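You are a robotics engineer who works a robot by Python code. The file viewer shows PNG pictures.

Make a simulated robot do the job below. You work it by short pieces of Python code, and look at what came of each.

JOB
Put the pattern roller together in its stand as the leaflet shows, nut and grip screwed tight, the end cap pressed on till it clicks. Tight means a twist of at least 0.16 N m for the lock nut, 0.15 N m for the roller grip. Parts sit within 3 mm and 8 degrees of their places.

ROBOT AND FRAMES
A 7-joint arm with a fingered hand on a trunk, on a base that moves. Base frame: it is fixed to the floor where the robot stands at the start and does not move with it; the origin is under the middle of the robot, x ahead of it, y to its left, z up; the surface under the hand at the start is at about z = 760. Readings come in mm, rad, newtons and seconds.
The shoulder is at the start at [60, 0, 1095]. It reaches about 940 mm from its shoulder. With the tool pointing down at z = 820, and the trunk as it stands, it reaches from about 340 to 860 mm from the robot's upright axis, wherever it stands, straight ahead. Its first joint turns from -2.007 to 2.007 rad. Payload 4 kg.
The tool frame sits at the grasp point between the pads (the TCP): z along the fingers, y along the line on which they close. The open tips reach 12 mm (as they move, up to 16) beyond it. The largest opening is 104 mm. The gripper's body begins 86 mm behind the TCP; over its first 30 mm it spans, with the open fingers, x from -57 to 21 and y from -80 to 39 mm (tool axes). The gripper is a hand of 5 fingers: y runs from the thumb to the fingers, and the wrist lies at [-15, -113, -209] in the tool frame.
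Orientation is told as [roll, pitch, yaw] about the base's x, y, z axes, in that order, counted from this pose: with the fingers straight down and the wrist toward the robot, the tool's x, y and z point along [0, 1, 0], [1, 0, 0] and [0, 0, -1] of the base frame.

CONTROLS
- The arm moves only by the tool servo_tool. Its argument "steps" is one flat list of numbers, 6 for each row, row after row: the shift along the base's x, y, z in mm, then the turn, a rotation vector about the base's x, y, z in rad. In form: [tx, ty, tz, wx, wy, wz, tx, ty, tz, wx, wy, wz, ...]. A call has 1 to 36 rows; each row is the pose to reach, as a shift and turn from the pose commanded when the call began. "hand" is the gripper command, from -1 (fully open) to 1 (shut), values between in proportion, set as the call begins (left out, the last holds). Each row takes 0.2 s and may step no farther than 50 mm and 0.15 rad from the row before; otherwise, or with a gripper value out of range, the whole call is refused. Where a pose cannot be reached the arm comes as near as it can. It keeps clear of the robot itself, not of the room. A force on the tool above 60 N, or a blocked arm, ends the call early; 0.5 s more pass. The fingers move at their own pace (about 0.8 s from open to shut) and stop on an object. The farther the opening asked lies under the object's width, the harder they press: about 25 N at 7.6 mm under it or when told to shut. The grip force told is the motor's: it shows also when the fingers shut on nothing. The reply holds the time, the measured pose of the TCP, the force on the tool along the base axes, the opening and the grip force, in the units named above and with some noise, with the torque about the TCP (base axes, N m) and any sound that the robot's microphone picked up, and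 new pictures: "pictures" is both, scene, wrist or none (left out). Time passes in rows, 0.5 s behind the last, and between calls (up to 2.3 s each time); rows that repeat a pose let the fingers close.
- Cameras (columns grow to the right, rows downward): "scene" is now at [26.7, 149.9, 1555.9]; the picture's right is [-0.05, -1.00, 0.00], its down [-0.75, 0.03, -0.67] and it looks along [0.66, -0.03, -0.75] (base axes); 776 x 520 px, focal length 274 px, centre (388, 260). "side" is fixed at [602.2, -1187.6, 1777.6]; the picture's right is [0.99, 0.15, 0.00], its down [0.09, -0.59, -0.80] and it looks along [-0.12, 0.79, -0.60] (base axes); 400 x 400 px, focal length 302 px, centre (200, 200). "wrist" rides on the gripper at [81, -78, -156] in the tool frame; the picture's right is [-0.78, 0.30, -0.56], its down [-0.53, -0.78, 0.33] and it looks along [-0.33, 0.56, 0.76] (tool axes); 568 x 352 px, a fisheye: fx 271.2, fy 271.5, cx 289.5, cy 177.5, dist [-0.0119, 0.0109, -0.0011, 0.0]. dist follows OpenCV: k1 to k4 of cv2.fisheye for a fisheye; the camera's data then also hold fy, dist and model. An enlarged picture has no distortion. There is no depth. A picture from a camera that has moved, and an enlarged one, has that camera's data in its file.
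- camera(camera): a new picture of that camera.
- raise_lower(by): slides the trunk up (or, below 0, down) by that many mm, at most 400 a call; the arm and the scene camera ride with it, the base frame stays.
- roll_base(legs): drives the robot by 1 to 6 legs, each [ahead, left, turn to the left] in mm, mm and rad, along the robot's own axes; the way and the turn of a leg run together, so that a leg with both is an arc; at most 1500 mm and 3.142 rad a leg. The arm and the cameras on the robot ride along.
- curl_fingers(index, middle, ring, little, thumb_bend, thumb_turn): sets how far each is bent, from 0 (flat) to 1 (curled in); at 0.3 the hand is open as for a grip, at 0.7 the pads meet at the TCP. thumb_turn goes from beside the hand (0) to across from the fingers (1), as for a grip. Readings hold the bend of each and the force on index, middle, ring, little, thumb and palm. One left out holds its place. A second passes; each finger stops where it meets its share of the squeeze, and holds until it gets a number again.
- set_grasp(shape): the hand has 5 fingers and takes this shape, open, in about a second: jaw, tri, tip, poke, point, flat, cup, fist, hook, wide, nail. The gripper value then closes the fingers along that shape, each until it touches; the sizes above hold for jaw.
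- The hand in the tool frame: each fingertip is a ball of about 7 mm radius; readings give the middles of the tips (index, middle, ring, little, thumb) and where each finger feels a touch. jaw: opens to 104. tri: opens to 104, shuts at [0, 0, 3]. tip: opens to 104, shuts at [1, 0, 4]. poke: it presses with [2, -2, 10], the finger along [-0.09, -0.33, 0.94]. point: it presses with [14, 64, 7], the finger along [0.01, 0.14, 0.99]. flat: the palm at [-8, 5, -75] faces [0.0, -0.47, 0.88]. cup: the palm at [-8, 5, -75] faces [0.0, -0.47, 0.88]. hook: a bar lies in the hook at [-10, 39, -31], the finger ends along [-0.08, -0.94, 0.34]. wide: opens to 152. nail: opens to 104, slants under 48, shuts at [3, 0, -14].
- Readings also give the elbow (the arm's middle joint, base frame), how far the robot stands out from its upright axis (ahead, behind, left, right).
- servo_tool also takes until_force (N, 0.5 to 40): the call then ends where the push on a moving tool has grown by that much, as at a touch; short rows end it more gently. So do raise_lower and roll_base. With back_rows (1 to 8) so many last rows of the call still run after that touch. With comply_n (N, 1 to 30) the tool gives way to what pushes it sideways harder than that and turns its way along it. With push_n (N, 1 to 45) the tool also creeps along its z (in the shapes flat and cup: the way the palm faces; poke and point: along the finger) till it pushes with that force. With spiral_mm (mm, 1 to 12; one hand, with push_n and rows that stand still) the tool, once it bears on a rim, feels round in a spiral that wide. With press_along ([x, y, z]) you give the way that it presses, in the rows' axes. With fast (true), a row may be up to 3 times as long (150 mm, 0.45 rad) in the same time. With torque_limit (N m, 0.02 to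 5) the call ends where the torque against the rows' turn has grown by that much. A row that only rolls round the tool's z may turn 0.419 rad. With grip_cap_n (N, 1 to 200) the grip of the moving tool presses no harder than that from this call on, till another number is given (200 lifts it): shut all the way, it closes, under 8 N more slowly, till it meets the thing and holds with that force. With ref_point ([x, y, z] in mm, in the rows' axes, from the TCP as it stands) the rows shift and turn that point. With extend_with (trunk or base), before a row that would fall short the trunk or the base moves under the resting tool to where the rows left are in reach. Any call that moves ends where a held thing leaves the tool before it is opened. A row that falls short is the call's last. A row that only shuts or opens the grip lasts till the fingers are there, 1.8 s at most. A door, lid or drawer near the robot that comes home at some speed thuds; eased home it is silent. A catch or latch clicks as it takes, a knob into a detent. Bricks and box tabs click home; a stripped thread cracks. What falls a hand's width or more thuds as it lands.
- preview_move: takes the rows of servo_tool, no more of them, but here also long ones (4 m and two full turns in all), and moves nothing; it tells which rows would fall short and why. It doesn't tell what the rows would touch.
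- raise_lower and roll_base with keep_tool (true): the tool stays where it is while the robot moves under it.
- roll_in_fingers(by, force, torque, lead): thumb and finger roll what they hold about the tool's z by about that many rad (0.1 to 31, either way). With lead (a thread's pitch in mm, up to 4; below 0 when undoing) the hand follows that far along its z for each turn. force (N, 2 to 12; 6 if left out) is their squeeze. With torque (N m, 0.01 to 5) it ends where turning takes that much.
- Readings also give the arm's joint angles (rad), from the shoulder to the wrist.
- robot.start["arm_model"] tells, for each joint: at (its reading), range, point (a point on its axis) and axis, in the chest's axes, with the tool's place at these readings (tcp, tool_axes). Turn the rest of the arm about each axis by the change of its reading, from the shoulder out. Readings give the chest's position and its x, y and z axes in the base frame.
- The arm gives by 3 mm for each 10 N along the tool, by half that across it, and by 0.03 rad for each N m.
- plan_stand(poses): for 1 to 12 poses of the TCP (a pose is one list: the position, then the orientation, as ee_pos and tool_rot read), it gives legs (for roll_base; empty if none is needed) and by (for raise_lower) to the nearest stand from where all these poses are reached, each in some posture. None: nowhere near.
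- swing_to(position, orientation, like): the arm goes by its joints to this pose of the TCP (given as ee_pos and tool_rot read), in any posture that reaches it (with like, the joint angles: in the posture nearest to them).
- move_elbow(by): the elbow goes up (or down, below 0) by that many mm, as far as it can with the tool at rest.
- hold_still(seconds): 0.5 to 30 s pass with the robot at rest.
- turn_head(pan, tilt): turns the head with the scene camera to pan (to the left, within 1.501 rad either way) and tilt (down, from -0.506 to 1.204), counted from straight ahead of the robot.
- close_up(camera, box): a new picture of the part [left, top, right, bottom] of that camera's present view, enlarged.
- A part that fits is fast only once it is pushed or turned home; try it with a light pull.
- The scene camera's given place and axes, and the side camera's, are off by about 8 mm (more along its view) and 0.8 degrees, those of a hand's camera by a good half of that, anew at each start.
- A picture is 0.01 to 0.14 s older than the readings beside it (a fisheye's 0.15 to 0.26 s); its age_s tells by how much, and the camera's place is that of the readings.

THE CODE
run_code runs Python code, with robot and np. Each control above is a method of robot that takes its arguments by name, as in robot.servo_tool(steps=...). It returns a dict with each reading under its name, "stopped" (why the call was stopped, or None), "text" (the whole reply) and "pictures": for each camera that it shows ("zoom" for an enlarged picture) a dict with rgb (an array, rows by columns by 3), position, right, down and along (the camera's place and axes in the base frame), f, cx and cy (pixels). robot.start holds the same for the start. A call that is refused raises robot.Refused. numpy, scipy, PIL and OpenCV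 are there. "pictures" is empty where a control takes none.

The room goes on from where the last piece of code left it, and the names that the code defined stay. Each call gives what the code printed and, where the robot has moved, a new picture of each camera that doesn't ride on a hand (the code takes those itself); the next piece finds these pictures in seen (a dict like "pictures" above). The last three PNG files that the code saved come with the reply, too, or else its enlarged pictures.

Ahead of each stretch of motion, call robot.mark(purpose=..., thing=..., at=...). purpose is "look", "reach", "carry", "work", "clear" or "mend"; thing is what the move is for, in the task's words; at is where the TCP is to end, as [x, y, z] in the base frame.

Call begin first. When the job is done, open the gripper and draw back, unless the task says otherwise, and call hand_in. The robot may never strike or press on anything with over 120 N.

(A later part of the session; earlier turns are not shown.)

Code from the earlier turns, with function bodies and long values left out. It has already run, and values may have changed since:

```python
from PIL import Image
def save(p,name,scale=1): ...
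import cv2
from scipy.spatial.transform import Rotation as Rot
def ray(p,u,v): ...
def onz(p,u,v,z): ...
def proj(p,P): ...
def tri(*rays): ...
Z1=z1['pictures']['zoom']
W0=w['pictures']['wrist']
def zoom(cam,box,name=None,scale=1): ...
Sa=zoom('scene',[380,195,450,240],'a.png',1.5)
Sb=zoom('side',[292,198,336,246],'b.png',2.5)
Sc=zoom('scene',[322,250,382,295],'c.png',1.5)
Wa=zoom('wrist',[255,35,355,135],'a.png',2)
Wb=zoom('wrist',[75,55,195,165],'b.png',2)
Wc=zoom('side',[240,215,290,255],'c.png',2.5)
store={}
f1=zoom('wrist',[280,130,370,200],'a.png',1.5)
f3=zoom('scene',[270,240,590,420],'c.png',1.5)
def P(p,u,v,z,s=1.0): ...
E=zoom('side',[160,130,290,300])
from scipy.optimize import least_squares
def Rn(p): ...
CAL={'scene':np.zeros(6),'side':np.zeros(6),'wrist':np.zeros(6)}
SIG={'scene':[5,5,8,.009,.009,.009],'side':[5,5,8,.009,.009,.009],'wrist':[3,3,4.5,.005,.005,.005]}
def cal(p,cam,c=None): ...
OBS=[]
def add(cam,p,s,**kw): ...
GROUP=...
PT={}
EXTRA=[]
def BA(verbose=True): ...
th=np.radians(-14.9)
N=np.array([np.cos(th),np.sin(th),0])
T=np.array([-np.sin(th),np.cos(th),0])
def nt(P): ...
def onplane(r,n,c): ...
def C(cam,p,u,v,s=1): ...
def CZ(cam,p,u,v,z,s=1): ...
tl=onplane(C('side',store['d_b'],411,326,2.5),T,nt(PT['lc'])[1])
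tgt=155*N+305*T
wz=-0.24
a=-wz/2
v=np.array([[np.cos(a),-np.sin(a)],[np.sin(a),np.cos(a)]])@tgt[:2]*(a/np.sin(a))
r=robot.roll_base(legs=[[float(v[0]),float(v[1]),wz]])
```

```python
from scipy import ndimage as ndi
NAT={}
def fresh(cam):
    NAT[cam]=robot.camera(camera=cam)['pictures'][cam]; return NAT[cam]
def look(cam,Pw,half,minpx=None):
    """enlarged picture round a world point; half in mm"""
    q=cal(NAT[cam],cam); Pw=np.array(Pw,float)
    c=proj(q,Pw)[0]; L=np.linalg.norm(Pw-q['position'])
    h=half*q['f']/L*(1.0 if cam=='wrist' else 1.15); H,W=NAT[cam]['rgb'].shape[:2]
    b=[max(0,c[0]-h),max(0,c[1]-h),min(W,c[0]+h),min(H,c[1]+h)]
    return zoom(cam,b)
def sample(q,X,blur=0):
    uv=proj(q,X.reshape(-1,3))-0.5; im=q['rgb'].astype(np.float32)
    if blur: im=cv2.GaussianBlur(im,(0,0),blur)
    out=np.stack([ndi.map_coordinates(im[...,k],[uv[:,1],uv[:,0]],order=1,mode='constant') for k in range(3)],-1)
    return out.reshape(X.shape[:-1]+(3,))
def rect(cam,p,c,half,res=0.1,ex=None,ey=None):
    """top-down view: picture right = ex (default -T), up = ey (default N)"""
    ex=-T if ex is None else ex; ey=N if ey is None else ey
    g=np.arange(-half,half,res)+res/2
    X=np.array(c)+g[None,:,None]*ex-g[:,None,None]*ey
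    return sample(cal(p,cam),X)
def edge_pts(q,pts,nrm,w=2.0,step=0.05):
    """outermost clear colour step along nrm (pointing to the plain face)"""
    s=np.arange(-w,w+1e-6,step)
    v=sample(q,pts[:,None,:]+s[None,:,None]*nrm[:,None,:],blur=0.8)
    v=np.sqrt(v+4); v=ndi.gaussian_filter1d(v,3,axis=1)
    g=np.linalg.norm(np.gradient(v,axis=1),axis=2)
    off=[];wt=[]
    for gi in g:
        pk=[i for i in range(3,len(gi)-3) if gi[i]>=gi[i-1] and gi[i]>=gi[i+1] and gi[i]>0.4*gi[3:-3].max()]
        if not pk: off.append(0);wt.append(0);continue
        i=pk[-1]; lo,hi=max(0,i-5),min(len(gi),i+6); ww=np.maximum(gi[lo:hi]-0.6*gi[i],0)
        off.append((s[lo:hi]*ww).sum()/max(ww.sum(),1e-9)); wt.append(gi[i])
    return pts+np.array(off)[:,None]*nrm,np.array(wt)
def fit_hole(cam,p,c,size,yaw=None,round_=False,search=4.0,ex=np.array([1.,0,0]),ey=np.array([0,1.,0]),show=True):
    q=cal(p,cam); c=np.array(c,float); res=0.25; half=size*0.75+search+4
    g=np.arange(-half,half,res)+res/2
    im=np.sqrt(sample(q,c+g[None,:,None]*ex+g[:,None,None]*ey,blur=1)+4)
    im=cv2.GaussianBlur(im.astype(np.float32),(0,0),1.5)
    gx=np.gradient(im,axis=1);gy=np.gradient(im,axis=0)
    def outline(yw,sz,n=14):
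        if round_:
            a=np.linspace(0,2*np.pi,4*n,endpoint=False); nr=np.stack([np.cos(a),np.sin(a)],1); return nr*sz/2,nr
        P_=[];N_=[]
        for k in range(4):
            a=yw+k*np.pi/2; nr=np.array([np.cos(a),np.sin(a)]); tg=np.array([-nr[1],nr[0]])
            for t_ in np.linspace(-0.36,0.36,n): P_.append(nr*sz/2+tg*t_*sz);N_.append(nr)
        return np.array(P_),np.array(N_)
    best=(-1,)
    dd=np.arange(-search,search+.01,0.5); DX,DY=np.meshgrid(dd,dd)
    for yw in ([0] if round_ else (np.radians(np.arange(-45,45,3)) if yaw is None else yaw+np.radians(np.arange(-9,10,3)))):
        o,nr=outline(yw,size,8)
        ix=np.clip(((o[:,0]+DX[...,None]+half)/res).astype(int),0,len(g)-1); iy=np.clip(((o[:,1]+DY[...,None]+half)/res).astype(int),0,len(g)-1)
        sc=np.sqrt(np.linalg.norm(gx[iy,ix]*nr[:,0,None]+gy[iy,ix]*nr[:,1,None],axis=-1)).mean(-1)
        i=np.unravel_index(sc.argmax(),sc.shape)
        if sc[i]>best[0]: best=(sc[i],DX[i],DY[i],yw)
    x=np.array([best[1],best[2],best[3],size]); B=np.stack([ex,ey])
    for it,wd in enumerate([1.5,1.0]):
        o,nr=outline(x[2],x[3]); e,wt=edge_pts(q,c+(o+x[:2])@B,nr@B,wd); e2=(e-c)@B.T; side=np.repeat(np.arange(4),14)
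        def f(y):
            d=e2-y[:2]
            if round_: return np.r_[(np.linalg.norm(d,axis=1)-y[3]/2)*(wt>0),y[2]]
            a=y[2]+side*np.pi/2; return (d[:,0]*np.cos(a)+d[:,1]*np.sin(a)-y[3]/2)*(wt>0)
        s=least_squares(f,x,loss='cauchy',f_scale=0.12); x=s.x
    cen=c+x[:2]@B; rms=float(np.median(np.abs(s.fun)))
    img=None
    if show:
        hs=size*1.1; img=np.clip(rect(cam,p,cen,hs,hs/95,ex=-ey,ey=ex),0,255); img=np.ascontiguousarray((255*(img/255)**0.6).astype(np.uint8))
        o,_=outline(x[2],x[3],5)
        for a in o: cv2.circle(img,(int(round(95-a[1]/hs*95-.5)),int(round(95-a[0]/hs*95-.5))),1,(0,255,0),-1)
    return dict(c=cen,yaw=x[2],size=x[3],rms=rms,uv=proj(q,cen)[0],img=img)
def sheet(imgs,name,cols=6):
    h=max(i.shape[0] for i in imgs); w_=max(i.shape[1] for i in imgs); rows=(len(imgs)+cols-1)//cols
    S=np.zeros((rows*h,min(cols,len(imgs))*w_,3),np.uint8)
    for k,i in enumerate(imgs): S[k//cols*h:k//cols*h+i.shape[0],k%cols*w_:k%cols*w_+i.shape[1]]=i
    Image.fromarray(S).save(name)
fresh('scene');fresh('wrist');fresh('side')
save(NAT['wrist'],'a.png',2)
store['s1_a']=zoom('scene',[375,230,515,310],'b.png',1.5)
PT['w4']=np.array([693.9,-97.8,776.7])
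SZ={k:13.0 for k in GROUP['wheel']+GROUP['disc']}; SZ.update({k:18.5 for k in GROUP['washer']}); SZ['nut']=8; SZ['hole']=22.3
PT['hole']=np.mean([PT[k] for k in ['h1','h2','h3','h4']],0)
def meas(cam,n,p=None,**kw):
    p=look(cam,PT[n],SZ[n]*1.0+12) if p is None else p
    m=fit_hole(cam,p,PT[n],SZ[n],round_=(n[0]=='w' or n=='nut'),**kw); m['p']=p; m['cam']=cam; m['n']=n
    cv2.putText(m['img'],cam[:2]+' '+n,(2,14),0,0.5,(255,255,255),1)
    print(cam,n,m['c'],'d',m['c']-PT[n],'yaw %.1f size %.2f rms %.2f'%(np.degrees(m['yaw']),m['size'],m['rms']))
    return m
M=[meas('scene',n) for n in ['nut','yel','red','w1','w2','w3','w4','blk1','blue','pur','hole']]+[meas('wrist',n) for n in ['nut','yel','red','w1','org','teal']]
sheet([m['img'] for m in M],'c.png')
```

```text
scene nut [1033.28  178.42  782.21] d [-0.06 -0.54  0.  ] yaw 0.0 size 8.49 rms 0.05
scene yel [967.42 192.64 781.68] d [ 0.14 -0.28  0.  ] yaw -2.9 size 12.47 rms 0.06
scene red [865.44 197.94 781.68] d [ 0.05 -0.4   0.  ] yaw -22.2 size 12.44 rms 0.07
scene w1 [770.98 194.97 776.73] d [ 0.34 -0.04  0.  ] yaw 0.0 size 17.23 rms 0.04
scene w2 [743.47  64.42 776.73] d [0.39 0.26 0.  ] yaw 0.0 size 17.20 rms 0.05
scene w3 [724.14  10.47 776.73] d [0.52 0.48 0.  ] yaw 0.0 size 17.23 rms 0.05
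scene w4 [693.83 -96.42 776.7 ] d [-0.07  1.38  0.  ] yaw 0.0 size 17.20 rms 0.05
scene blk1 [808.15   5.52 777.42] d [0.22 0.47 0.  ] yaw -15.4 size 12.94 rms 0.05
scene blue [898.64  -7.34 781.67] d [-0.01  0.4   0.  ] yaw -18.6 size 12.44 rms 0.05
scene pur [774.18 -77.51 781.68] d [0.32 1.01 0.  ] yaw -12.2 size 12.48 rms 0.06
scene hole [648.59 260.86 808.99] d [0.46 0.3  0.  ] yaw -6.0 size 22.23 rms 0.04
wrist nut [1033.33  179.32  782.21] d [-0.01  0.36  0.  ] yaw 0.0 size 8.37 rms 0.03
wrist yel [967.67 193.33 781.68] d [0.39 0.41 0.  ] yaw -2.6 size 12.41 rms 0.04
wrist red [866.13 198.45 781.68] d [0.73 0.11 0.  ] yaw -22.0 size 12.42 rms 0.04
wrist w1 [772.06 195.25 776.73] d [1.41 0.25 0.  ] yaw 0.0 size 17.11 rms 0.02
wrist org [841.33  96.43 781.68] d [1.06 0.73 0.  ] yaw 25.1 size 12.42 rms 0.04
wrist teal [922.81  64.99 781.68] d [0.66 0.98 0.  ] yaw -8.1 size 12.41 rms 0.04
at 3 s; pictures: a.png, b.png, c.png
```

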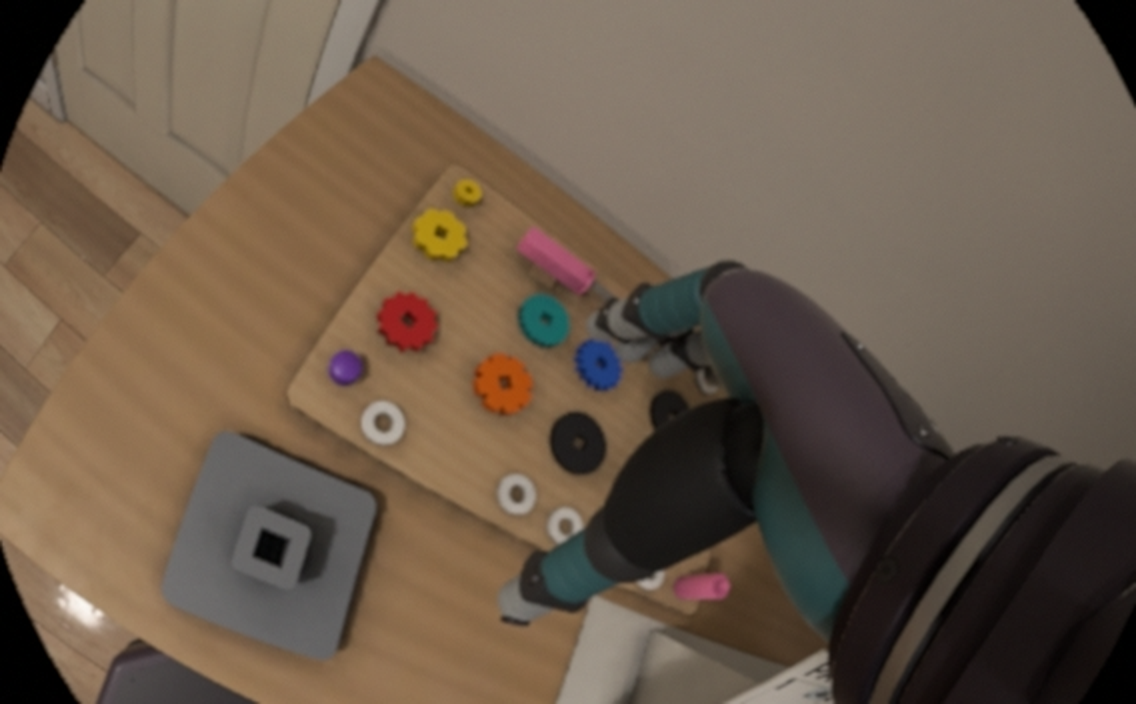

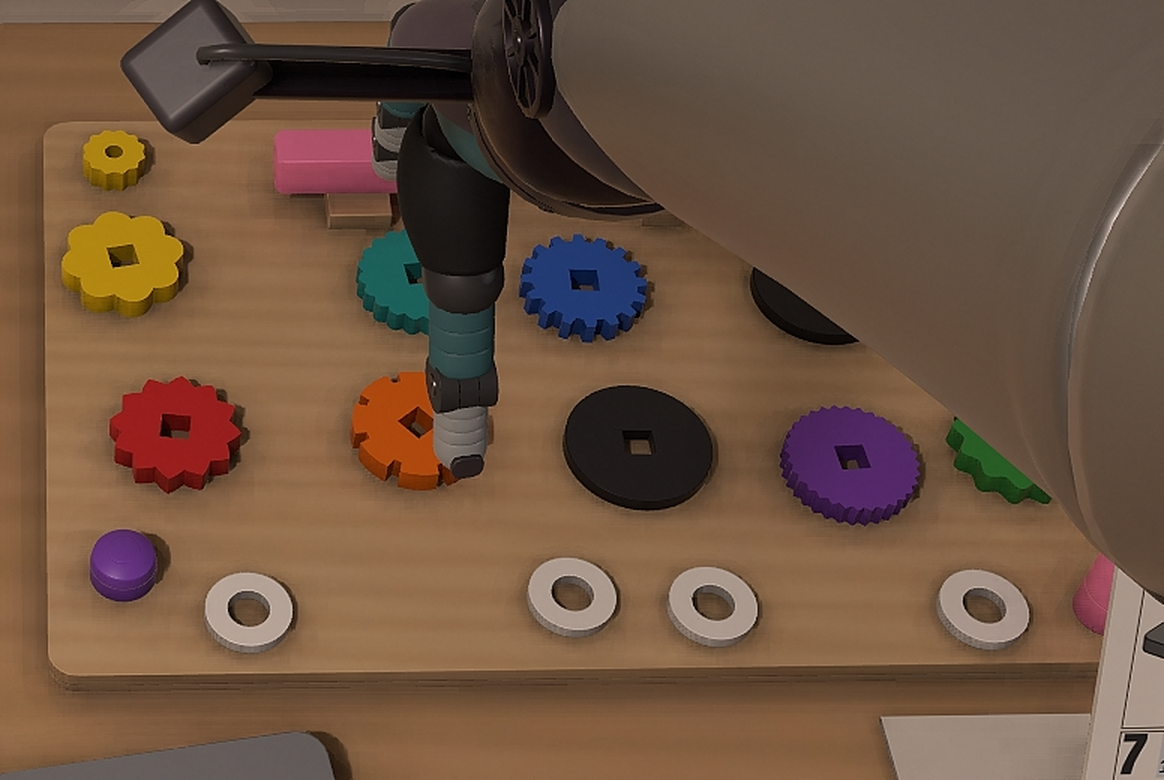

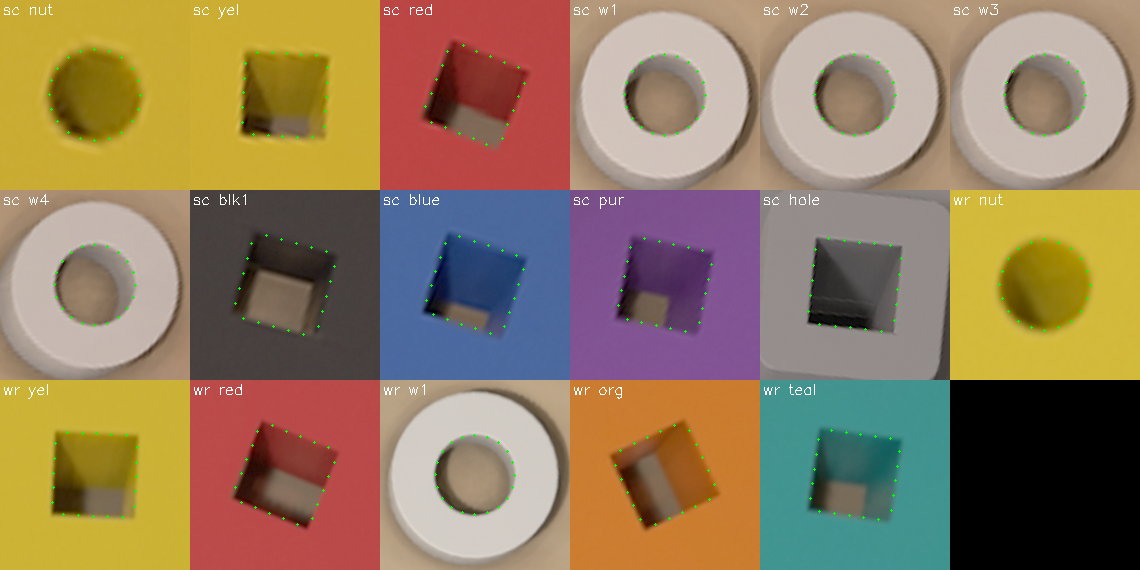

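```python
SZ.update({k:12.45 for k in GROUP['wheel']}); SZ.update({k:12.8 for k in GROUP['disc']}); SZ.update({k:17.2 for k in GROUP['washer']}); SZ['nut']=8.4
import io,contextlib
YAW={}
def addm(m):
    OBS.append((m['cam'],{k:v for k,v in m['p'].items() if k!='rgb'},m['n'],m['uv'][0],m['uv'][1])); YAW.setdefault(m['n'],[]).append(round(np.degrees(m['yaw']),1))
OBS[:]=[o for o in OBS if o[2] in ('tc','lc')]
with contextlib.redirect_stdout(io.StringIO()):
    M+=[meas('wrist',n) for n in ['blue','blk1','w2','hole']]
    M+=[meas('scene',n,store['s0_a']) for n in ['nut','yel','red','w1','w2','w3','blk1','blue']]+[meas('scene','hole',Sc),meas('wrist','hole',Wb)]
    M+=[meas('wrist',n,store['w0_a']) for n in ['nut','yel','red','w1','org','teal']]+[meas('wrist',n,store['w0_b']) for n in ['blue','blk1','w2','w3','blk2']]
    M+=[meas('side',n) for n in ['nut','yel','red','w1','org','teal','blue','blk1','w2','w3','pur','grn','blk2','w5','w6','hole']]
sheet([m['img'] for m in M[17:]],'c.png',8)
for m in M: addm(m)
GROUP.pop('hole')
def BA(verbose=True,only=None):
    names=sorted({o[2] for o in OBS})
    for n in names:
        if n not in PT:
            rs=[ray(cal(o[1],o[0]),o[3],o[4]) for o in OBS if o[2]==n]
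            if max(np.linalg.norm(a[0]-rs[0][0]) for a in rs)>30: PT[n]=tri(*rs)[0]
            else: o,d=rs[0]; PT[n]=o+d*(785-o[2])/d[2]
    cams=list(CAL); views=[]; pre=[]
    for cam,q,n,u,v in OBS:
        key=(cam,)+tuple(np.round(q['position'],1))
        if key not in views: views.append(key)
        R0=Rn(q); o,d=ray(q,u,v); pre.append((cams.index(cam),R0,o,R0.T@d,names.index(n),views.index(key)))
    ci,R0,O,Dc,ni,vi=[np.array([a[k] for a in pre]) for k in range(6)]
    S=np.array([SIG[c] for c in cams]); nc=6*len(cams); nv=6*len(views)
    SV=np.array([[1e-3]*3+[1e-6]*3 if k[0]=='side' else VSIG for k in views])
    x0=np.concatenate([CAL[c]/np.array(SIG[c]) for c in cams]+[np.zeros(nv)]+[PT[n] for n in names])
    def err(x):
        Cc=(x[:nc].reshape(-1,6)*S)[ci]+(x[nc:nc+nv].reshape(-1,6)*SV)[vi]; X=x[nc+nv:].reshape(-1,3)
        d=np.einsum('nij,nj->ni',R0,Rot.from_rotvec(Cc[:,3:]).apply(Dc)); o=O+np.einsum('nij,nj->ni',R0,Cc[:,:3])
        v=X[ni]-o; return np.cross(v,d),np.linalg.norm(v,axis=1),X
    def f(x):
        e,L,X=err(x)
        r=[(e/np.sqrt(0.06**2+(L*0.00015)**2)[:,None]).ravel(),x[:nc+nv]]
        for g,l in GROUP.items():
            z=np.array([X[names.index(n),2] for n in l if n in names])
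            if len(z): r.append((z-z.mean())/0.05)
        for fn in EXTRA: r.append(np.atleast_1d(fn({n:X[i] for i,n in enumerate(names)})))
        return np.concatenate(r)
    s=least_squares(f,x0,loss='soft_l1',f_scale=2.5)
    e,L,X=err(s.x)
    for i,c in enumerate(cams): CAL[c]=s.x[6*i:6*i+6]*S[i]
    for i,n in enumerate(names): PT[n]=X[i]
    sd=np.sqrt(np.diag(np.linalg.pinv(s.jac.T@s.jac)))
    if verbose:
        for i,c in enumerate(cams): print(c,CAL[c][:3],CAL[c][3:]*1000,'sd',sd[6*i:6*i+3]*S[i][:3],sd[6*i+3:6*i+6]*S[i][3:]*1000)
        print('views (sigmas)',np.abs(s.x[nc:nc+nv].reshape(-1,6)).max(1))
        for i,n in enumerate(names):
            if only is None or n in only: print(n,X[i],sd[nc+nv+3*i:nc+nv+3*i+3],'max res %.2f'%np.linalg.norm(e[ni==i],axis=1).max(),YAW.get(n))
VSIG=[.3,.3,.3,.0007,.0007,.0007]
BA()
```

```text
scene [-4.05 -0.3  -1.7 ] [ -9.81   3.99 -19.24] sd [3.02 2.36 3.92] [1.43 1.74 1.8 ]
side [-1.98  8.1   0.14] [-2.77 -4.36 -0.55] sd [2.77 2.78 3.89] [1.13 2.06 1.72]
wrist [ 3.75 -1.25 -4.01] [-3.12  0.86 -0.49] sd [2.36 2.25 3.03] [1.54 1.5  1.82]
views (sigmas) [0.47 0.   1.07 0.6  1.15]
blk1 [807.7    1.76 776.89] [2.18 2.24 2.36] max res 0.27 [np.float64(-15.4), np.float64(-15.0), np.float64(-13.8), np.float64(-15.4), np.float64(-15.3)]
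blk2 [ 871.18 -119.78  776.9 ] [2.04 2.05 2.37] max res 0.24 [np.float64(6.0), np.float64(6.5)]
blue [898.43 -11.13 780.81] [2.14 2.24 2.36] max res 0.15 [np.float64(-18.6), np.float64(-17.1), np.float64(-16.8), np.float64(-17.5), np.float64(-17.3)]
grn [ 764.28 -158.06  780.82] [2.04 2.03 2.36] max res 0.00 [np.float64(-29.5)]
hole [647.8  259.05 807.71] [2.65 2.77 2.28] max res 0.14 [np.float64(-6.0), np.float64(-5.6), np.float64(-5.7), np.float64(-5.7), np.float64(-6.3)]
lc [481.44   3.01 755.07] [2.56 2.35 2.41] max res 0.35 None
nut [1032.72  175.98  781.56] [2.42 2.64 2.41] max res 0.19 [np.float64(0.0), np.float64(0.0), np.float64(0.0), np.float64(0.0), np.float64(0.0)]
org [839.84  92.84 780.82] [2.28 2.42 2.36] max res 0.15 [np.float64(25.1), np.float64(24.9), np.float64(25.4)]
pur [773.68 -82.05 780.82] [2.11 2.12 2.36] max res 0.04 [np.float64(-12.2), np.float64(-11.3)]
red [864.95 195.61 780.81] [2.41 2.63 2.36] max res 0.08 [np.float64(-22.2), np.float64(-22.0), np.float64(-22.7), np.float64(-22.3), np.float64(-22.4)]
tc [588.43 498.7  758.1 ] [3.13 3.36 2.3 ] max res 0.13 None
teal [921.77  60.96 780.82] [2.23 2.37 2.36] max res 0.15 [np.float64(-8.1), np.float64(-8.0), np.float64(-9.9)]
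w1 [770.26 192.62 775.8 ] [2.46 2.62 2.33] max res 0.07 [np.float64(0.0), np.float64(0.0), np.float64(-0.0), np.float64(0.0), np.float64(0.0)]
w2 [742.74  61.1  775.8 ] [2.3  2.36 2.33] max res 0.20 [np.float64(0.0), np.float64(0.0), np.float64(0.0), np.float64(0.0), np.float64(0.0)]
w3 [723.4    6.61 775.8 ] [2.24 2.26 2.33] max res 0.29 [np.float64(0.0), np.float64(0.0), np.float64(0.0), np.float64(0.0)]
w4 [ 692.94 -101.27  775.8 ] [2.17 2.12 2.33] max res 0.00 [np.float64(0.0)]
w5 [ 825.97 -183.49  775.8 ] [2.   1.97 2.33] max res 0.00 [np.float64(-0.0)]
w6 [ 936.94 -177.66  775.8 ] [2.   2.   2.33] max res 0.00 [np.float64(0.0)]
yel [967.01 190.17 780.81] [2.41 2.65 2.36] max res 0.26 [np.float64(-2.9), np.float64(-2.6), np.float64(-1.8), np.float64(-3.8), np.float64(-4.6)]
at 3 s; pictures: c.png
```

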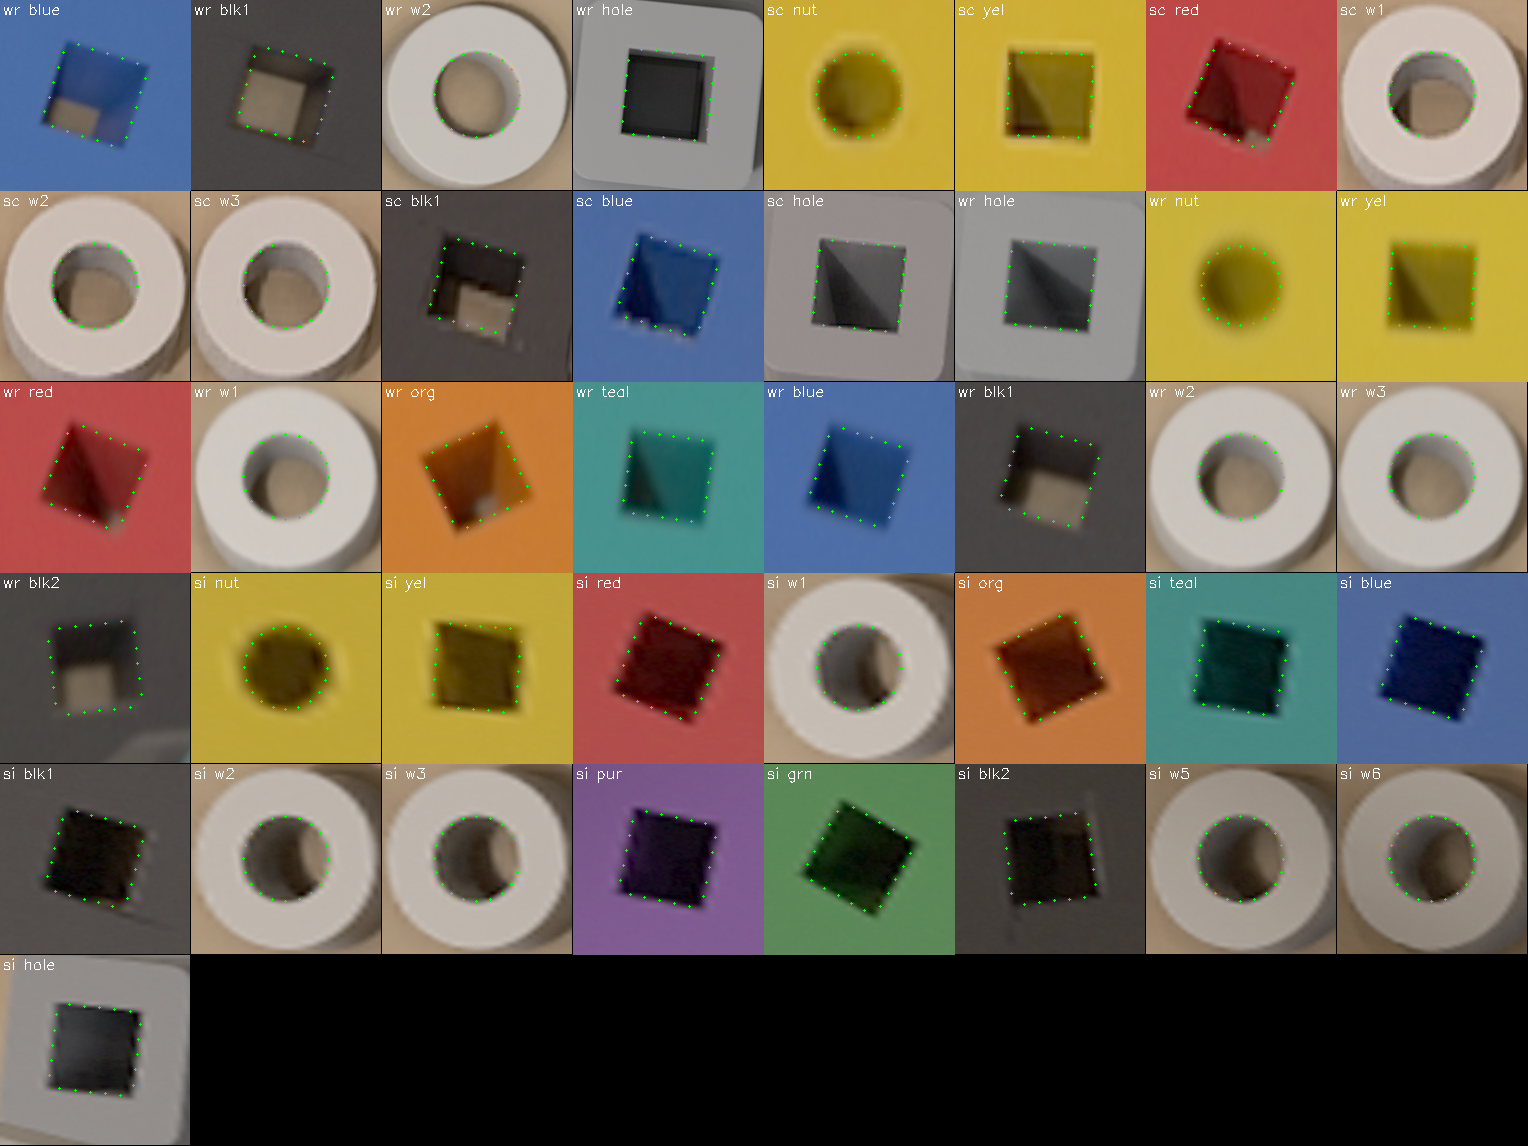

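```python
R0T=np.array([[0,1,0],[1,0,0],[0,0,-1.]]).T
def Rtool(rpy): return Rot.from_euler('xyz',rpy).as_matrix()@R0T
def rpy_of(R): return Rot.from_matrix(R@R0T.T).as_euler('xyz')
ST=r
def tips(r): return np.array(r['ee_pos'])+np.array(r['fingertips'])@Rtool(r['tool_rot']).T
def overlay(cam,p,name,pts=(),balls=(),lines=(),s=1.5,gamma=0.75):
    q=cal(p,cam); im=cv2.resize((255*(p['rgb']/255.)**gamma).astype(np.uint8),None,fx=s,fy=s,interpolation=cv2.INTER_CUBIC)
    I=lambda uv:tuple(int(round((a*s-0.5)*16)) for a in uv)
    for P_ in pts: cv2.circle(im,I(proj(q,P_)[0]),32,(0,255,0),-1,cv2.LINE_AA,4)
    for P_,rad in balls:
        d=P_-q['position'];d/=np.linalg.norm(d);a=np.cross(d,[0,0,1.]);a/=np.linalg.norm(a);b=np.cross(d,a)
        for t_ in np.linspace(0,2*np.pi,24,endpoint=False): cv2.circle(im,I(proj(q,P_+rad*(a*np.cos(t_)+b*np.sin(t_)))[0]),20,(255,255,0),-1,cv2.LINE_AA,4)
    for A,B in lines: cv2.line(im,I(proj(q,A)[0]),I(proj(q,B)[0]),(0,255,0),1,cv2.LINE_AA,4)
    if name: Image.fromarray(im).save(name)
    return im
tp=tips(r)
a=overlay('wrist',look('wrist',tp[1],35),None,balls=[(t_,7) for t_ in tp],s=1)
b=overlay('wrist',look('wrist',tp[4],25),None,balls=[(t_,7) for t_ in tp],s=1)
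c=overlay('scene',look('scene',tp[4],30),None,balls=[(t_,7) for t_ in tp],s=1)
d=overlay('side',look('side',(tp[4]+tp[1])/2,85),None,balls=[(t_,7) for t_ in tp],s=1.4)
sheet([a,b,c,d],'a.png',2)
# camera in tool frame
for rr,pp in [(robot.start,W0),(r,NAT['wrist'])]:
    Rt=Rtool(rr['tool_rot']); print(Rt.T@(pp['position']-np.array(rr['ee_pos'])),Rot.from_matrix(Rt.T@Rn(pp)).as_rotvec()*1000)
```

```text
[  81.21  -78.43 -155.34] [-672.36  670.24 2507.02]
[  80.74  -77.51 -154.9 ] [-676.11  671.39 2508.55]
at 3 s; pictures: a.png
```

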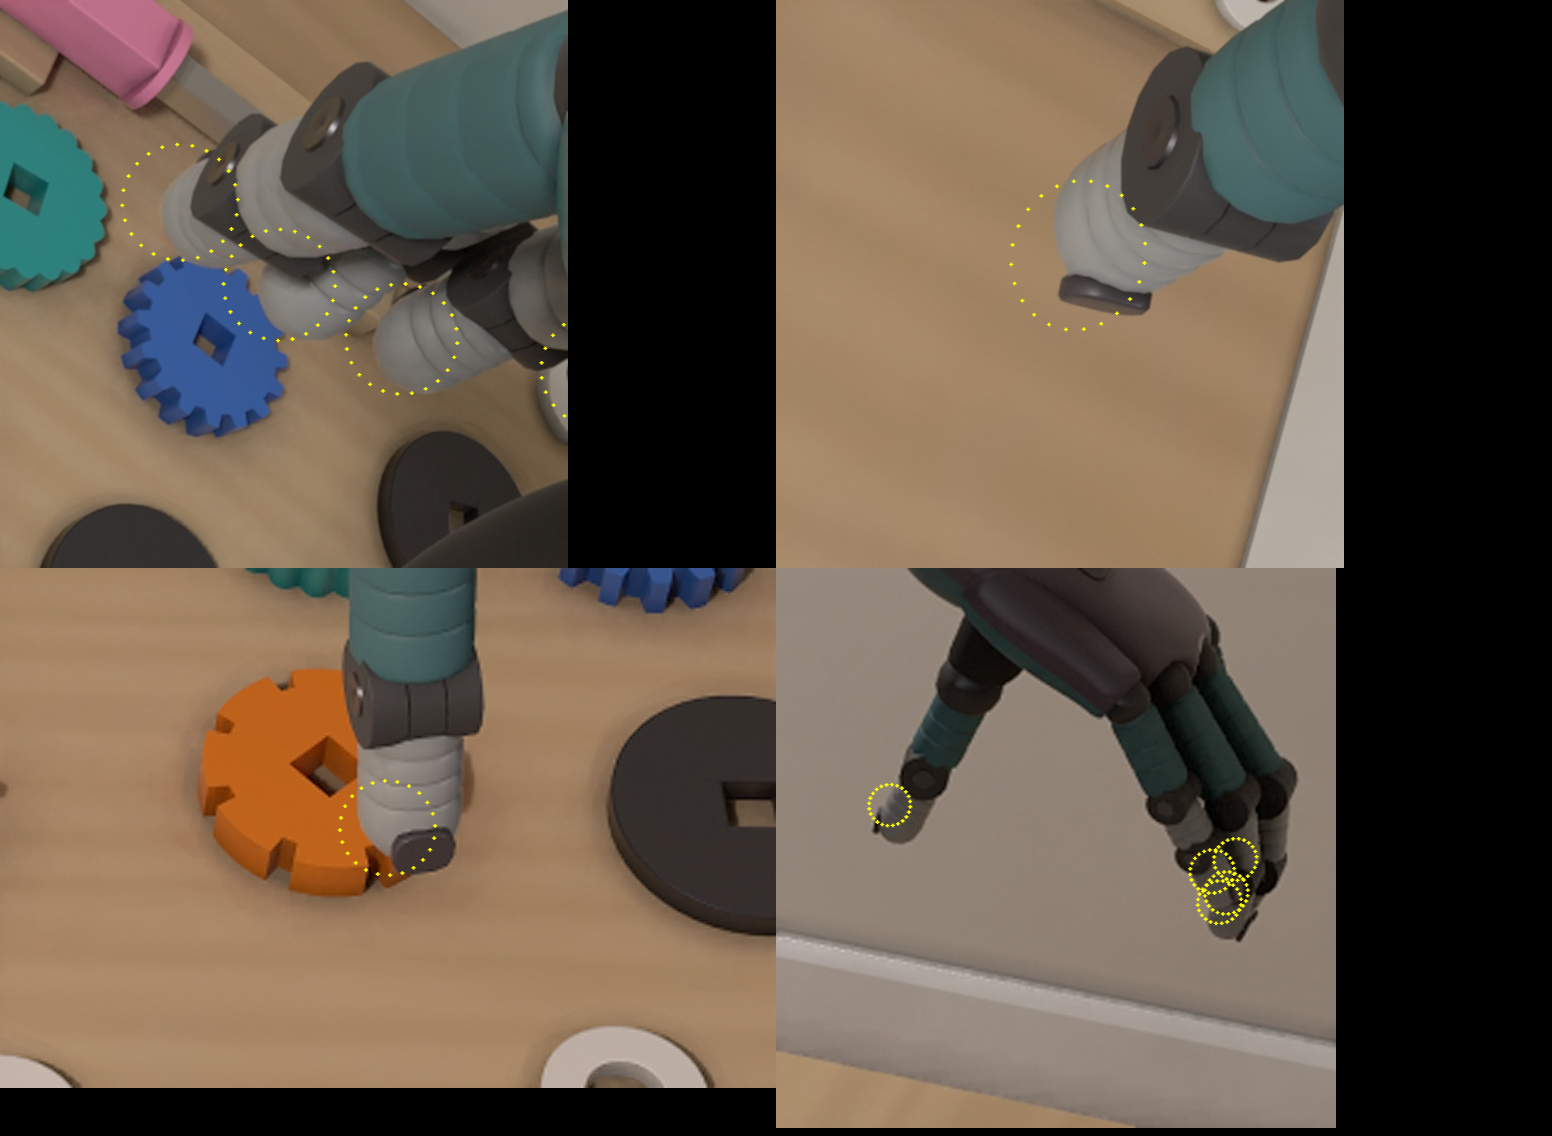

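```python
pa=look('wrist',tp[1],35);pb=look('wrist',tp[4],25);pc=look('scene',tp[4],30);pd=look('side',(tp[4]+tp[1])/2,85)
add('wrist',pa,1,fi=(216,211),fm=(312,289),fr=(427,339))
add('wrist',pb,1,ft=(1124-776,226))
add('scene',pc,1,ft=(410,812-568))
add('side',pd,1.4,ft=(900-776,821-568),fm=(1229-776,919-568))
tp0=tp.copy()
for k,i in dict(fi=0,fm=1,fr=2,ft=4).items(): PT[k]=tp0[i].copy()
EXTRA.append(lambda X:np.concatenate([(X[k]-tp0[i])/1.0 for k,i in dict(fi=0,fm=1,fr=2,ft=4).items()]))
BA(only=['hole','blue','w1','fi','fm','fr','ft','tc'])
print([PT[k]-tp0[i] for k,i in dict(fi=0,fm=1,fr=2,ft=4).items()])
```

```text
scene [ -7.81   2.23 -11.03] [ -9.08   1.87 -19.21] sd [1.29 1.13 1.7 ] [1.34 1.43 1.41]
side [ -4.     0.15 -13.54] [-4.81 -6.19  1.01] sd [2.64 1.74 3.15] [1.05 1.68 1.38]
wrist [ -0.75  -1.19 -10.57] [-1.34  1.22 -0.64] sd [0.66 0.68 1.04] [1.35 1.36 1.42]
views (sigmas) [0.51 0.   1.43 0.49 1.62]
blue [897.93  -6.16 780.58] [0.8  0.75 0.86] max res 0.23 [np.float64(-18.6), np.float64(-17.1), np.float64(-16.8), np.float64(-17.5), np.float64(-17.3)]
fi [ 757.44  170.7  1040.51] [0.68 0.67 0.8 ] max res 0.00 None
fm [ 755.41  151.56 1036.07] [0.58 0.64 0.69] max res 1.46 None
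fr [ 751.11  137.17 1042.57] [0.64 0.72 0.77] max res 0.00 None
ft [ 641.58  192.62 1041.55] [0.63 0.65 0.67] max res 1.37 None
hole [644.86 265.74 807.96] [0.75 0.75 0.77] max res 0.69 [np.float64(-6.0), np.float64(-5.6), np.float64(-5.7), np.float64(-5.7), np.float64(-6.3)]
tc [584.43 506.91 758.63] [1.09 1.14 0.98] max res 0.11 None
w1 [768.37 199.02 775.72] [0.71 0.72 0.81] max res 0.12 [np.float64(0.0), np.float64(0.0), np.float64(-0.0), np.float64(0.0), np.float64(0.0)]
[array([-0.31, -0.45,  0.08]), array([ 0.87, -1.64, -1.28]), array([ 0.12, -0.02,  0.1 ]), array([-0.29,  0.79,  0.69])]
at 3 s; pictures: 078_zoom.png, 079_zoom.png, 080_zoom.png
```

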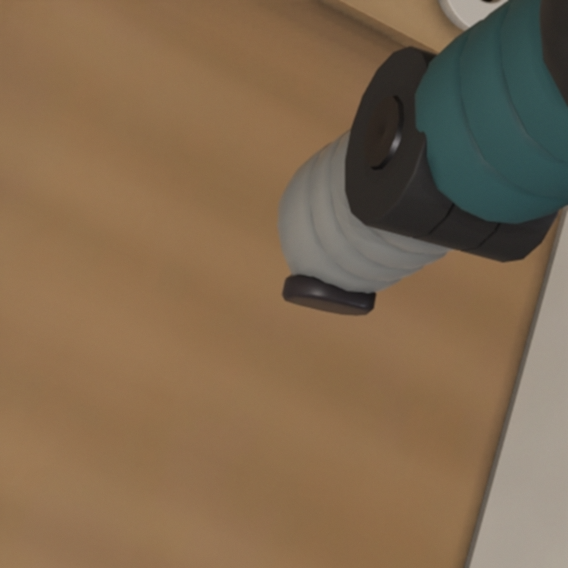

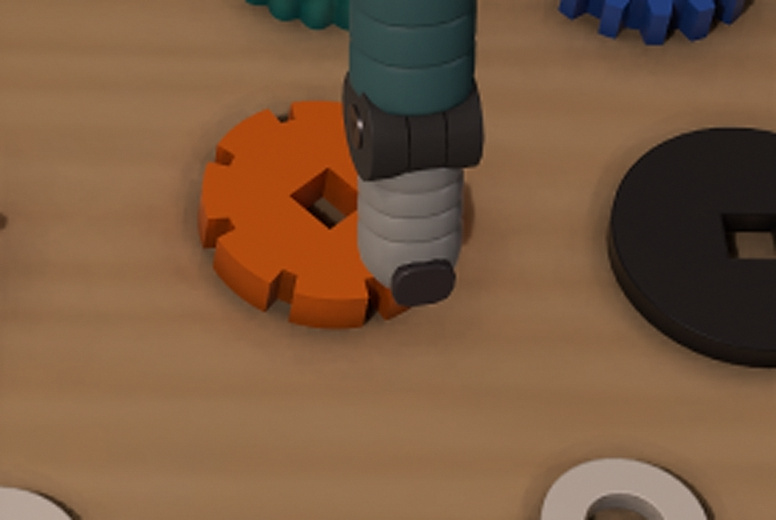

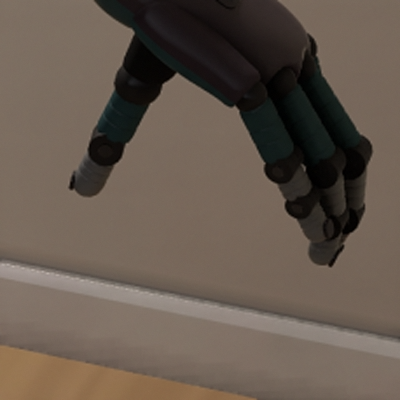

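```python
from scipy.spatial.transform import Slerp
from scipy.interpolate import PchipInterpolator
Zv=np.array([0,0,1.])
def Rz(a): return Rot.from_rotvec([0,0,a]).as_matrix()
def Rlean(yaw_deg,lean_deg=0):
    a=np.radians(lean_deg); y=np.array([1.,0,0]); x=np.array([0,np.cos(a),np.sin(a)]); z=np.cross(x,y)
    return Rz(np.radians(yaw_deg))@np.stack([x,y,z],1)
XS=[]
def note_state(r):
    """keeps the reading; tool pose from the wrist camera's place (less noisy)"""
    global ST,POS,ROT
    ST=r; p=fresh('wrist'); Rt=Rtool(r['tool_rot']); Rc=Rn(p)
    XS.append(np.r_[Rt.T@(p['position']-np.array(r['ee_pos'])),Rot.from_matrix(Rt.T@Rc).as_rotvec()])
    X=np.median(XS,0) if len(XS)>4 else np.mean(XS,0)
    ROT=Rc@Rot.from_rotvec(X[3:]).as_matrix().T; POS=p['position']-ROT@X[:3]
Rt=Rtool(robot.start['tool_rot']); XS.append(np.r_[Rt.T@(W0['position']-np.array(robot.start['ee_pos'])),Rot.from_matrix(Rt.T@Rn(W0)).as_rotvec()])
note_state(r)
def path(wps,step=40,astep=0.13,start=None,ease=True):
    """flowing rows through way points [(pos,R)]"""
    p0,R0=(POS,ROT) if start is None else start
    Ps=np.array([p0]+[np.array(w_[0],float) for w_ in wps]); Rs=[R0]+[w_[1] for w_ in wps]
    rv=np.array([Rot.from_matrix(R@R0.T).as_rotvec() for R in Rs])
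    seg=np.maximum(np.maximum(np.linalg.norm(np.diff(Ps,axis=0),axis=1)/step,np.linalg.norm(np.diff(rv,axis=0),axis=1)/astep),1e-3)
    u=np.r_[0,np.cumsum(seg)]; f=PchipInterpolator(u,np.c_[Ps-p0,rv])
    uu=np.linspace(0,u[-1],400); Q=f(uu); d=np.diff(Q,axis=0)
    L=np.r_[0,np.cumsum(np.maximum(np.linalg.norm(d[:,:3],axis=1)/step,np.linalg.norm(d[:,3:],axis=1)/astep)+1e-9)]
    n=max(1,int(np.ceil(L[-1])))
    w_=np.ones(n)
    if ease and n>=2: w_=np.r_[0.55,np.ones(n-1),0.45] if n<5 else np.r_[0.5,np.ones(n-1),0.6,0.25]
    s=np.cumsum(w_)/w_.sum()*L[-1]
    return f(np.interp(s,L,uu))
def brief(r):
    print('t',r['time'],'pos',POS,'rpy',np.degrees(rpy_of(ROT)),'F',r['force'],'M',r['moment'],'gap',r['finger_gap'],'grip',r['grip_force'],'ff',r['finger forces'],'stopped',r['stopped'])
    known=('time','ee_pos','tool_rot','force:','moment','finger_gap','grip_force','shape','bend','finger forces','fingertips','joint angles','elbow','trunk travel','robot x','stands out','chest','head pan')
    for l in r['text'].split('\n'):
        if not l.startswith(known): print('   ',l)
def servo(rows,**kw):
    r=robot.servo_tool(steps=[float(x) for x in np.array(rows).ravel()],**kw); note_state(r); brief(r); return r
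def go(wps,step=40,astep=0.13,hold=0,**kw):
    rows=path(wps,step,astep)
    if hold: rows=np.vstack([rows]+[rows[-1:]]*hold)
    return servo(rows,**kw)
def prev(wps,start=None):
    rows=np.array([np.r_[np.array(p)-POS,Rot.from_matrix(R@ROT.T).as_rotvec()] for p,R in wps])
    print(robot.preview_move(steps=[float(x) for x in rows.ravel()])['text'])
def shaft_pts():
    o={}
    o['tip']=tri(C('wrist',Wa,818,947,2),C('side',Sb,388,828,2.5))
    o['hn']=tri(C('scene',Sa,137,236,1.5),C('side',Sb,469,184,2.5),C('wrist',Wa,208,226,2))
    o['hf']=tri(C('scene',Sa,158,189,1.5),C('side',Sb,556,204,2.5),C('wrist',Wa,258,207,2))
    o['e']=tri(C('scene',Sa,910,357,1.5),C('side',Sb,380,736,2.5),C('wrist',Wa,754,871,2))
    o['s']=tri(C('scene',Sa,449,285,1.5),C('side',Sb,444,403,2.5),C('wrist',Wa,440,502,2))
    return o
o=shaft_pts(); print(o)
hd=o['s'][0]-o['e'][0]; hd[2]=0; hd/=np.linalg.norm(hd); yaw_s=np.degrees(np.arctan2(-hd[0],hd[1])); nd=np.array([hd[1],-hd[0],0])
collar=o['s'][0]+6*nd-6*Zv; print(yaw_s,collar)
G=collar-26*hd+4.6*Zv; Rg=Rlean(yaw_s,20)
Rup=Rz(np.radians(-5.8-yaw_s))@Rot.from_rotvec(-np.pi/2*nd).as_matrix()@Rg
print(Rup@Rg.T@hd, Rup)
prev([(G+[0,0,70],Rg),(G,Rg),(G+[0,0,100],Rg),(PT['hole']+[0,0,140],Rup),(PT['hole']+[0,0,70],Rup)])
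```

```text
{'tip': (array([ 941.12, -116.73,  791.78]), [0.02814146566853531, 0.028141465668623807]), 'hn': (array([988.46, 113.73, 801.04]), [0.19583994976674657, 0.7018315661235469, 0.6245006092325989]), 'hf': (array([1008.06,  107.04,  801.65]), [0.2709308788725476, 0.15600381742636074, 0.2743420216989633]), 'e': (array([942.85, -88.75, 794.91]), [0.8419387222541017, 0.9186766480996235, 0.7949605802565011]), 's': (array([972.21,  30.81, 796.66]), [0.421264331570755, 0.5648356640019061, 0.42704682060919447])}
-13.796884178032833 [978.04  29.38 790.66]
[-0.  0. -1.] [[ 0.03  0.99 -0.09]
 [ 0.34 -0.1  -0.93]
 [-0.94  0.   -0.34]]
every row is in reach
fingertips at the last pose, as now bent (base frame): [[702.0, 258.0, 872.0], [702.0, 252.0, 888.0], [702.0, 250.0, 905.0], [701.0, 262.0, 926.0], [585.0, 269.0, 878.0]]
at 3 s; pictures: scene, side
```

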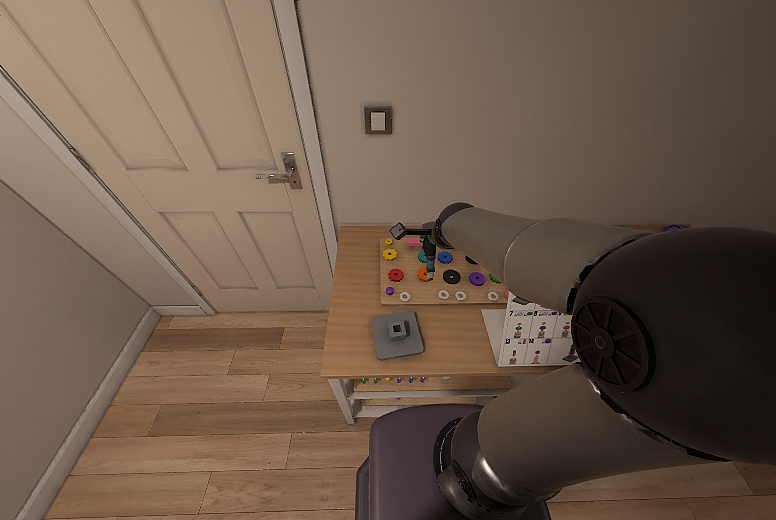

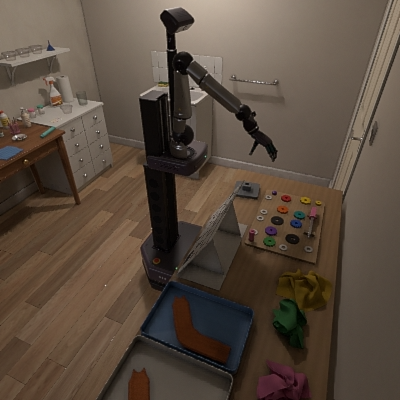

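```python
AM=robot.start['arm_model']; Aat=np.array(AM['at']);Apt=np.array(AM['point']);Aax=np.array(AM['axis']);Aax/=np.linalg.norm(Aax,axis=1)[:,None];Arg=np.array(AM['range'])
def FK(q,st=None):
    st=ST if st is None else st
    R=np.array(st['chest axes']).T.copy(); U,_,Vt=np.linalg.svd(R); R=U@Vt; t=np.array(st['chest position'],float); pts=[];axs=[]
    for i in range(7):
        pts.append(R@Apt[i]+t);axs.append(R@Aax[i])
        Ri=Rot.from_rotvec(Aax[i]*(q[i]-Aat[i])).as_matrix(); t=t+R@(Apt[i]-Ri@Apt[i]); R=R@Ri
    return R@np.array(AM['tcp'])+t,R@np.array(AM['tool_axes']).T,np.array(pts),np.array(axs)
def IK(q,p,R):
    q=np.array(q,float)
    for _ in range(30):
        p1,R1,pts,axs=FK(q); e=np.r_[(p-p1)/300,Rot.from_matrix(R@R1.T).as_rotvec()]
        if np.abs(e).max()<1e-4: break
        J=np.r_[np.cross(axs,p1-pts).T/300,axs.T]
        q=np.clip(q+J.T@np.linalg.solve(J@J.T+1e-4*np.eye(6),e),Arg[:,0],Arg[:,1])
    return q,np.abs(e).max()
tlc=onplane(C('side',store['d_b'],411,326,2.5),T,nt(PT['lc'])[1]); 
ea=np.linspace(0,1,30); eT=np.array([np.sin(np.radians(14.9)),np.cos(np.radians(14.9)),0])
EASEL=[PT['lc']+(tlc-PT['lc'])*a-eT*b for a in ea for b in np.linspace(0,415,42)]
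sf1=CZ('side',E,474,495,762,2); sf2=CZ('side',E,393,678,762,2)
for sf,uv in [(sf1,(437,341)),(sf2,(343,517))]:
    top=onplane(C('side',E,*uv,2),T,nt(sf)[1]); print('support',nt(sf),nt(top)); EASEL+=[sf+(top-sf)*a for a in ea]
EASEL=np.array(EASEL); print('top',nt(tlc))
def segd(A,B,X):
    d=B-A; s=np.clip((X-A)@d/(d@d),0,1); return np.linalg.norm(X-A-s[:,None]*d,axis=1).min()
def clear(q,X=None):
    X=EASEL if X is None else X
    p,R,pts,_=FK(q); L=lambda v:p+R@np.array(v,float)
    return dict(fore=segd(pts[3],pts[5],X)-55,wrist=segd(pts[5],L([-15,-50,-125]),X)-50,palm=segd(L([-15,-50,-125]),L([-17,20,-75]),X)-42,cam=segd(L([81,-78,-156]),L([90,-90,-180]),X)-30,fing=min(segd(L([-30,40,-70]),L([-25,55,0]),X)-30,segd(L([0,-50,-100]),L([0,-55,0]),X)-15))
def sim(wps,q=None,start=None,X=None):
    q=np.array(ST['joint angles']) if q is None else q
    p0,R0=(POS,ROT) if start is None else start
    rows=path(wps,start=start); worst={};em=0
    for rw in rows:
        q,e=IK(q,p0+rw[:3],Rot.from_rotvec(rw[3:]).as_matrix()@R0); em=max(em,e)
        for k,v in clear(q,X).items(): worst[k]=min(worst.get(k,1e9),round(float(v)))
    pts=FK(q)[2]; print(len(rows),'rows; clear',worst,'ik err %.3f'%em,'q',q,'elbow',pts[3],'wrist nt',nt(pts[5]))
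    return q
print(FK(ST['joint angles'])[0],POS)
q=sim([(G+[-25,15,150],Rg),(G+[0,0,70],Rg),(G,Rg)])
q=sim([(G+[0,0,60],Rg),(np.array([800,170,960]),Slerp([0,1],Rot.from_matrix([Rg,Rup]))(0.55).as_matrix()),(PT['hole']+[0,0,140],Rup),(PT['hole']+[0,0,70],Rup)],q,(G,Rg))
```

```text
support [636.56  50.61 762.  ] [584.54  50.61 946.74]
support [ 641.32 -204.93  762.  ] [ 588.78 -204.93  943.32]
top [ 607.89  130.36 1026.28]
[ 699.28  177.73 1044.05] [ 700.35  177.25 1042.61]
14 rows; clear {'fore': 66, 'wrist': 162, 'palm': 170, 'cam': 250, 'fing': 184} ik err 0.000 q [ 0.22  1.32 -0.07  0.84  0.98  0.58 -0.83] elbow [ 588.96   93.38 1181.02] wrist nt [826.27 166.02 986.66]
18 rows; clear {'fore': 75, 'wrist': 166, 'palm': 210, 'cam': 250, 'fing': 236} ik err 0.016 q [-1.95  1.7  -1.22  2.02  0.39  0.61  0.27] elbow [ 234.89  587.77 1051.78] wrist nt [412.83 593.42 963.68]
at 3 s; pictures: none, as the robot has not moved
```

```python
robot.mark(purpose='reach',thing='roller shaft',at=G.round().tolist())
r=robot.set_grasp(shape='tri'); note_state(r); print(r['fingertips'],r['bend'])
r=go([(G+[-70,40,150],Slerp([0,1],Rot.from_matrix([ROT,Rg]))(0.75).as_matrix()),(G+[0,0,45],Rg)],hand=0.15)
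print(r['fingertips'],r['bend'],r['elbow'],r['joint angles'],clear(r['joint angles']))
save(NAT['wrist'],'a.png',2)
```

```text
[[7.7, 58.7, 3.4], [-9.6, 59.0, 4.1], [-24.6, -8.2, -50.1], [-35.5, -8.9, -54.7], [0.0, -59.8, 1.9]] [0.31, 0.3, 0.92, 0.92, 0.3, 0.97]
t 7.2 pos [970.72   3.38 840.72] rpy [ 20.    -0.12 -13.97] F [0.8, -0.1, 0.5] M [0.02, 0.0, -0.01] gap 43.8 grip 0.1 ff [0.1, 0.0, 0.0, 0.1, 0.0, 0.1] stopped None
    joints allow a turn about the tool's z of: [1.396, -0.698]
[[8.1, 29.7, 3.4], [-8.2, 29.2, 4.1], [-25.2, -7.0, -55.4], [-35.2, -7.9, -61.5], [0.2, -29.2, 2.9]] [0.53, 0.53, 0.95, 0.96, 0.53, 1.0] [575.6, 88.2, 1216.0] [0.248, 1.213, -0.005, 0.906, 0.848, 0.586, -0.747] {'fore': np.float64(84.31946775834345), 'wrist': np.float64(169.28863909047277), 'palm': np.float64(254.05825181099908), 'cam': np.float64(248.77324710261178), 'fing': np.float64(291.48123318445516)}
at 7 s; pictures: scene, side, a.png
```

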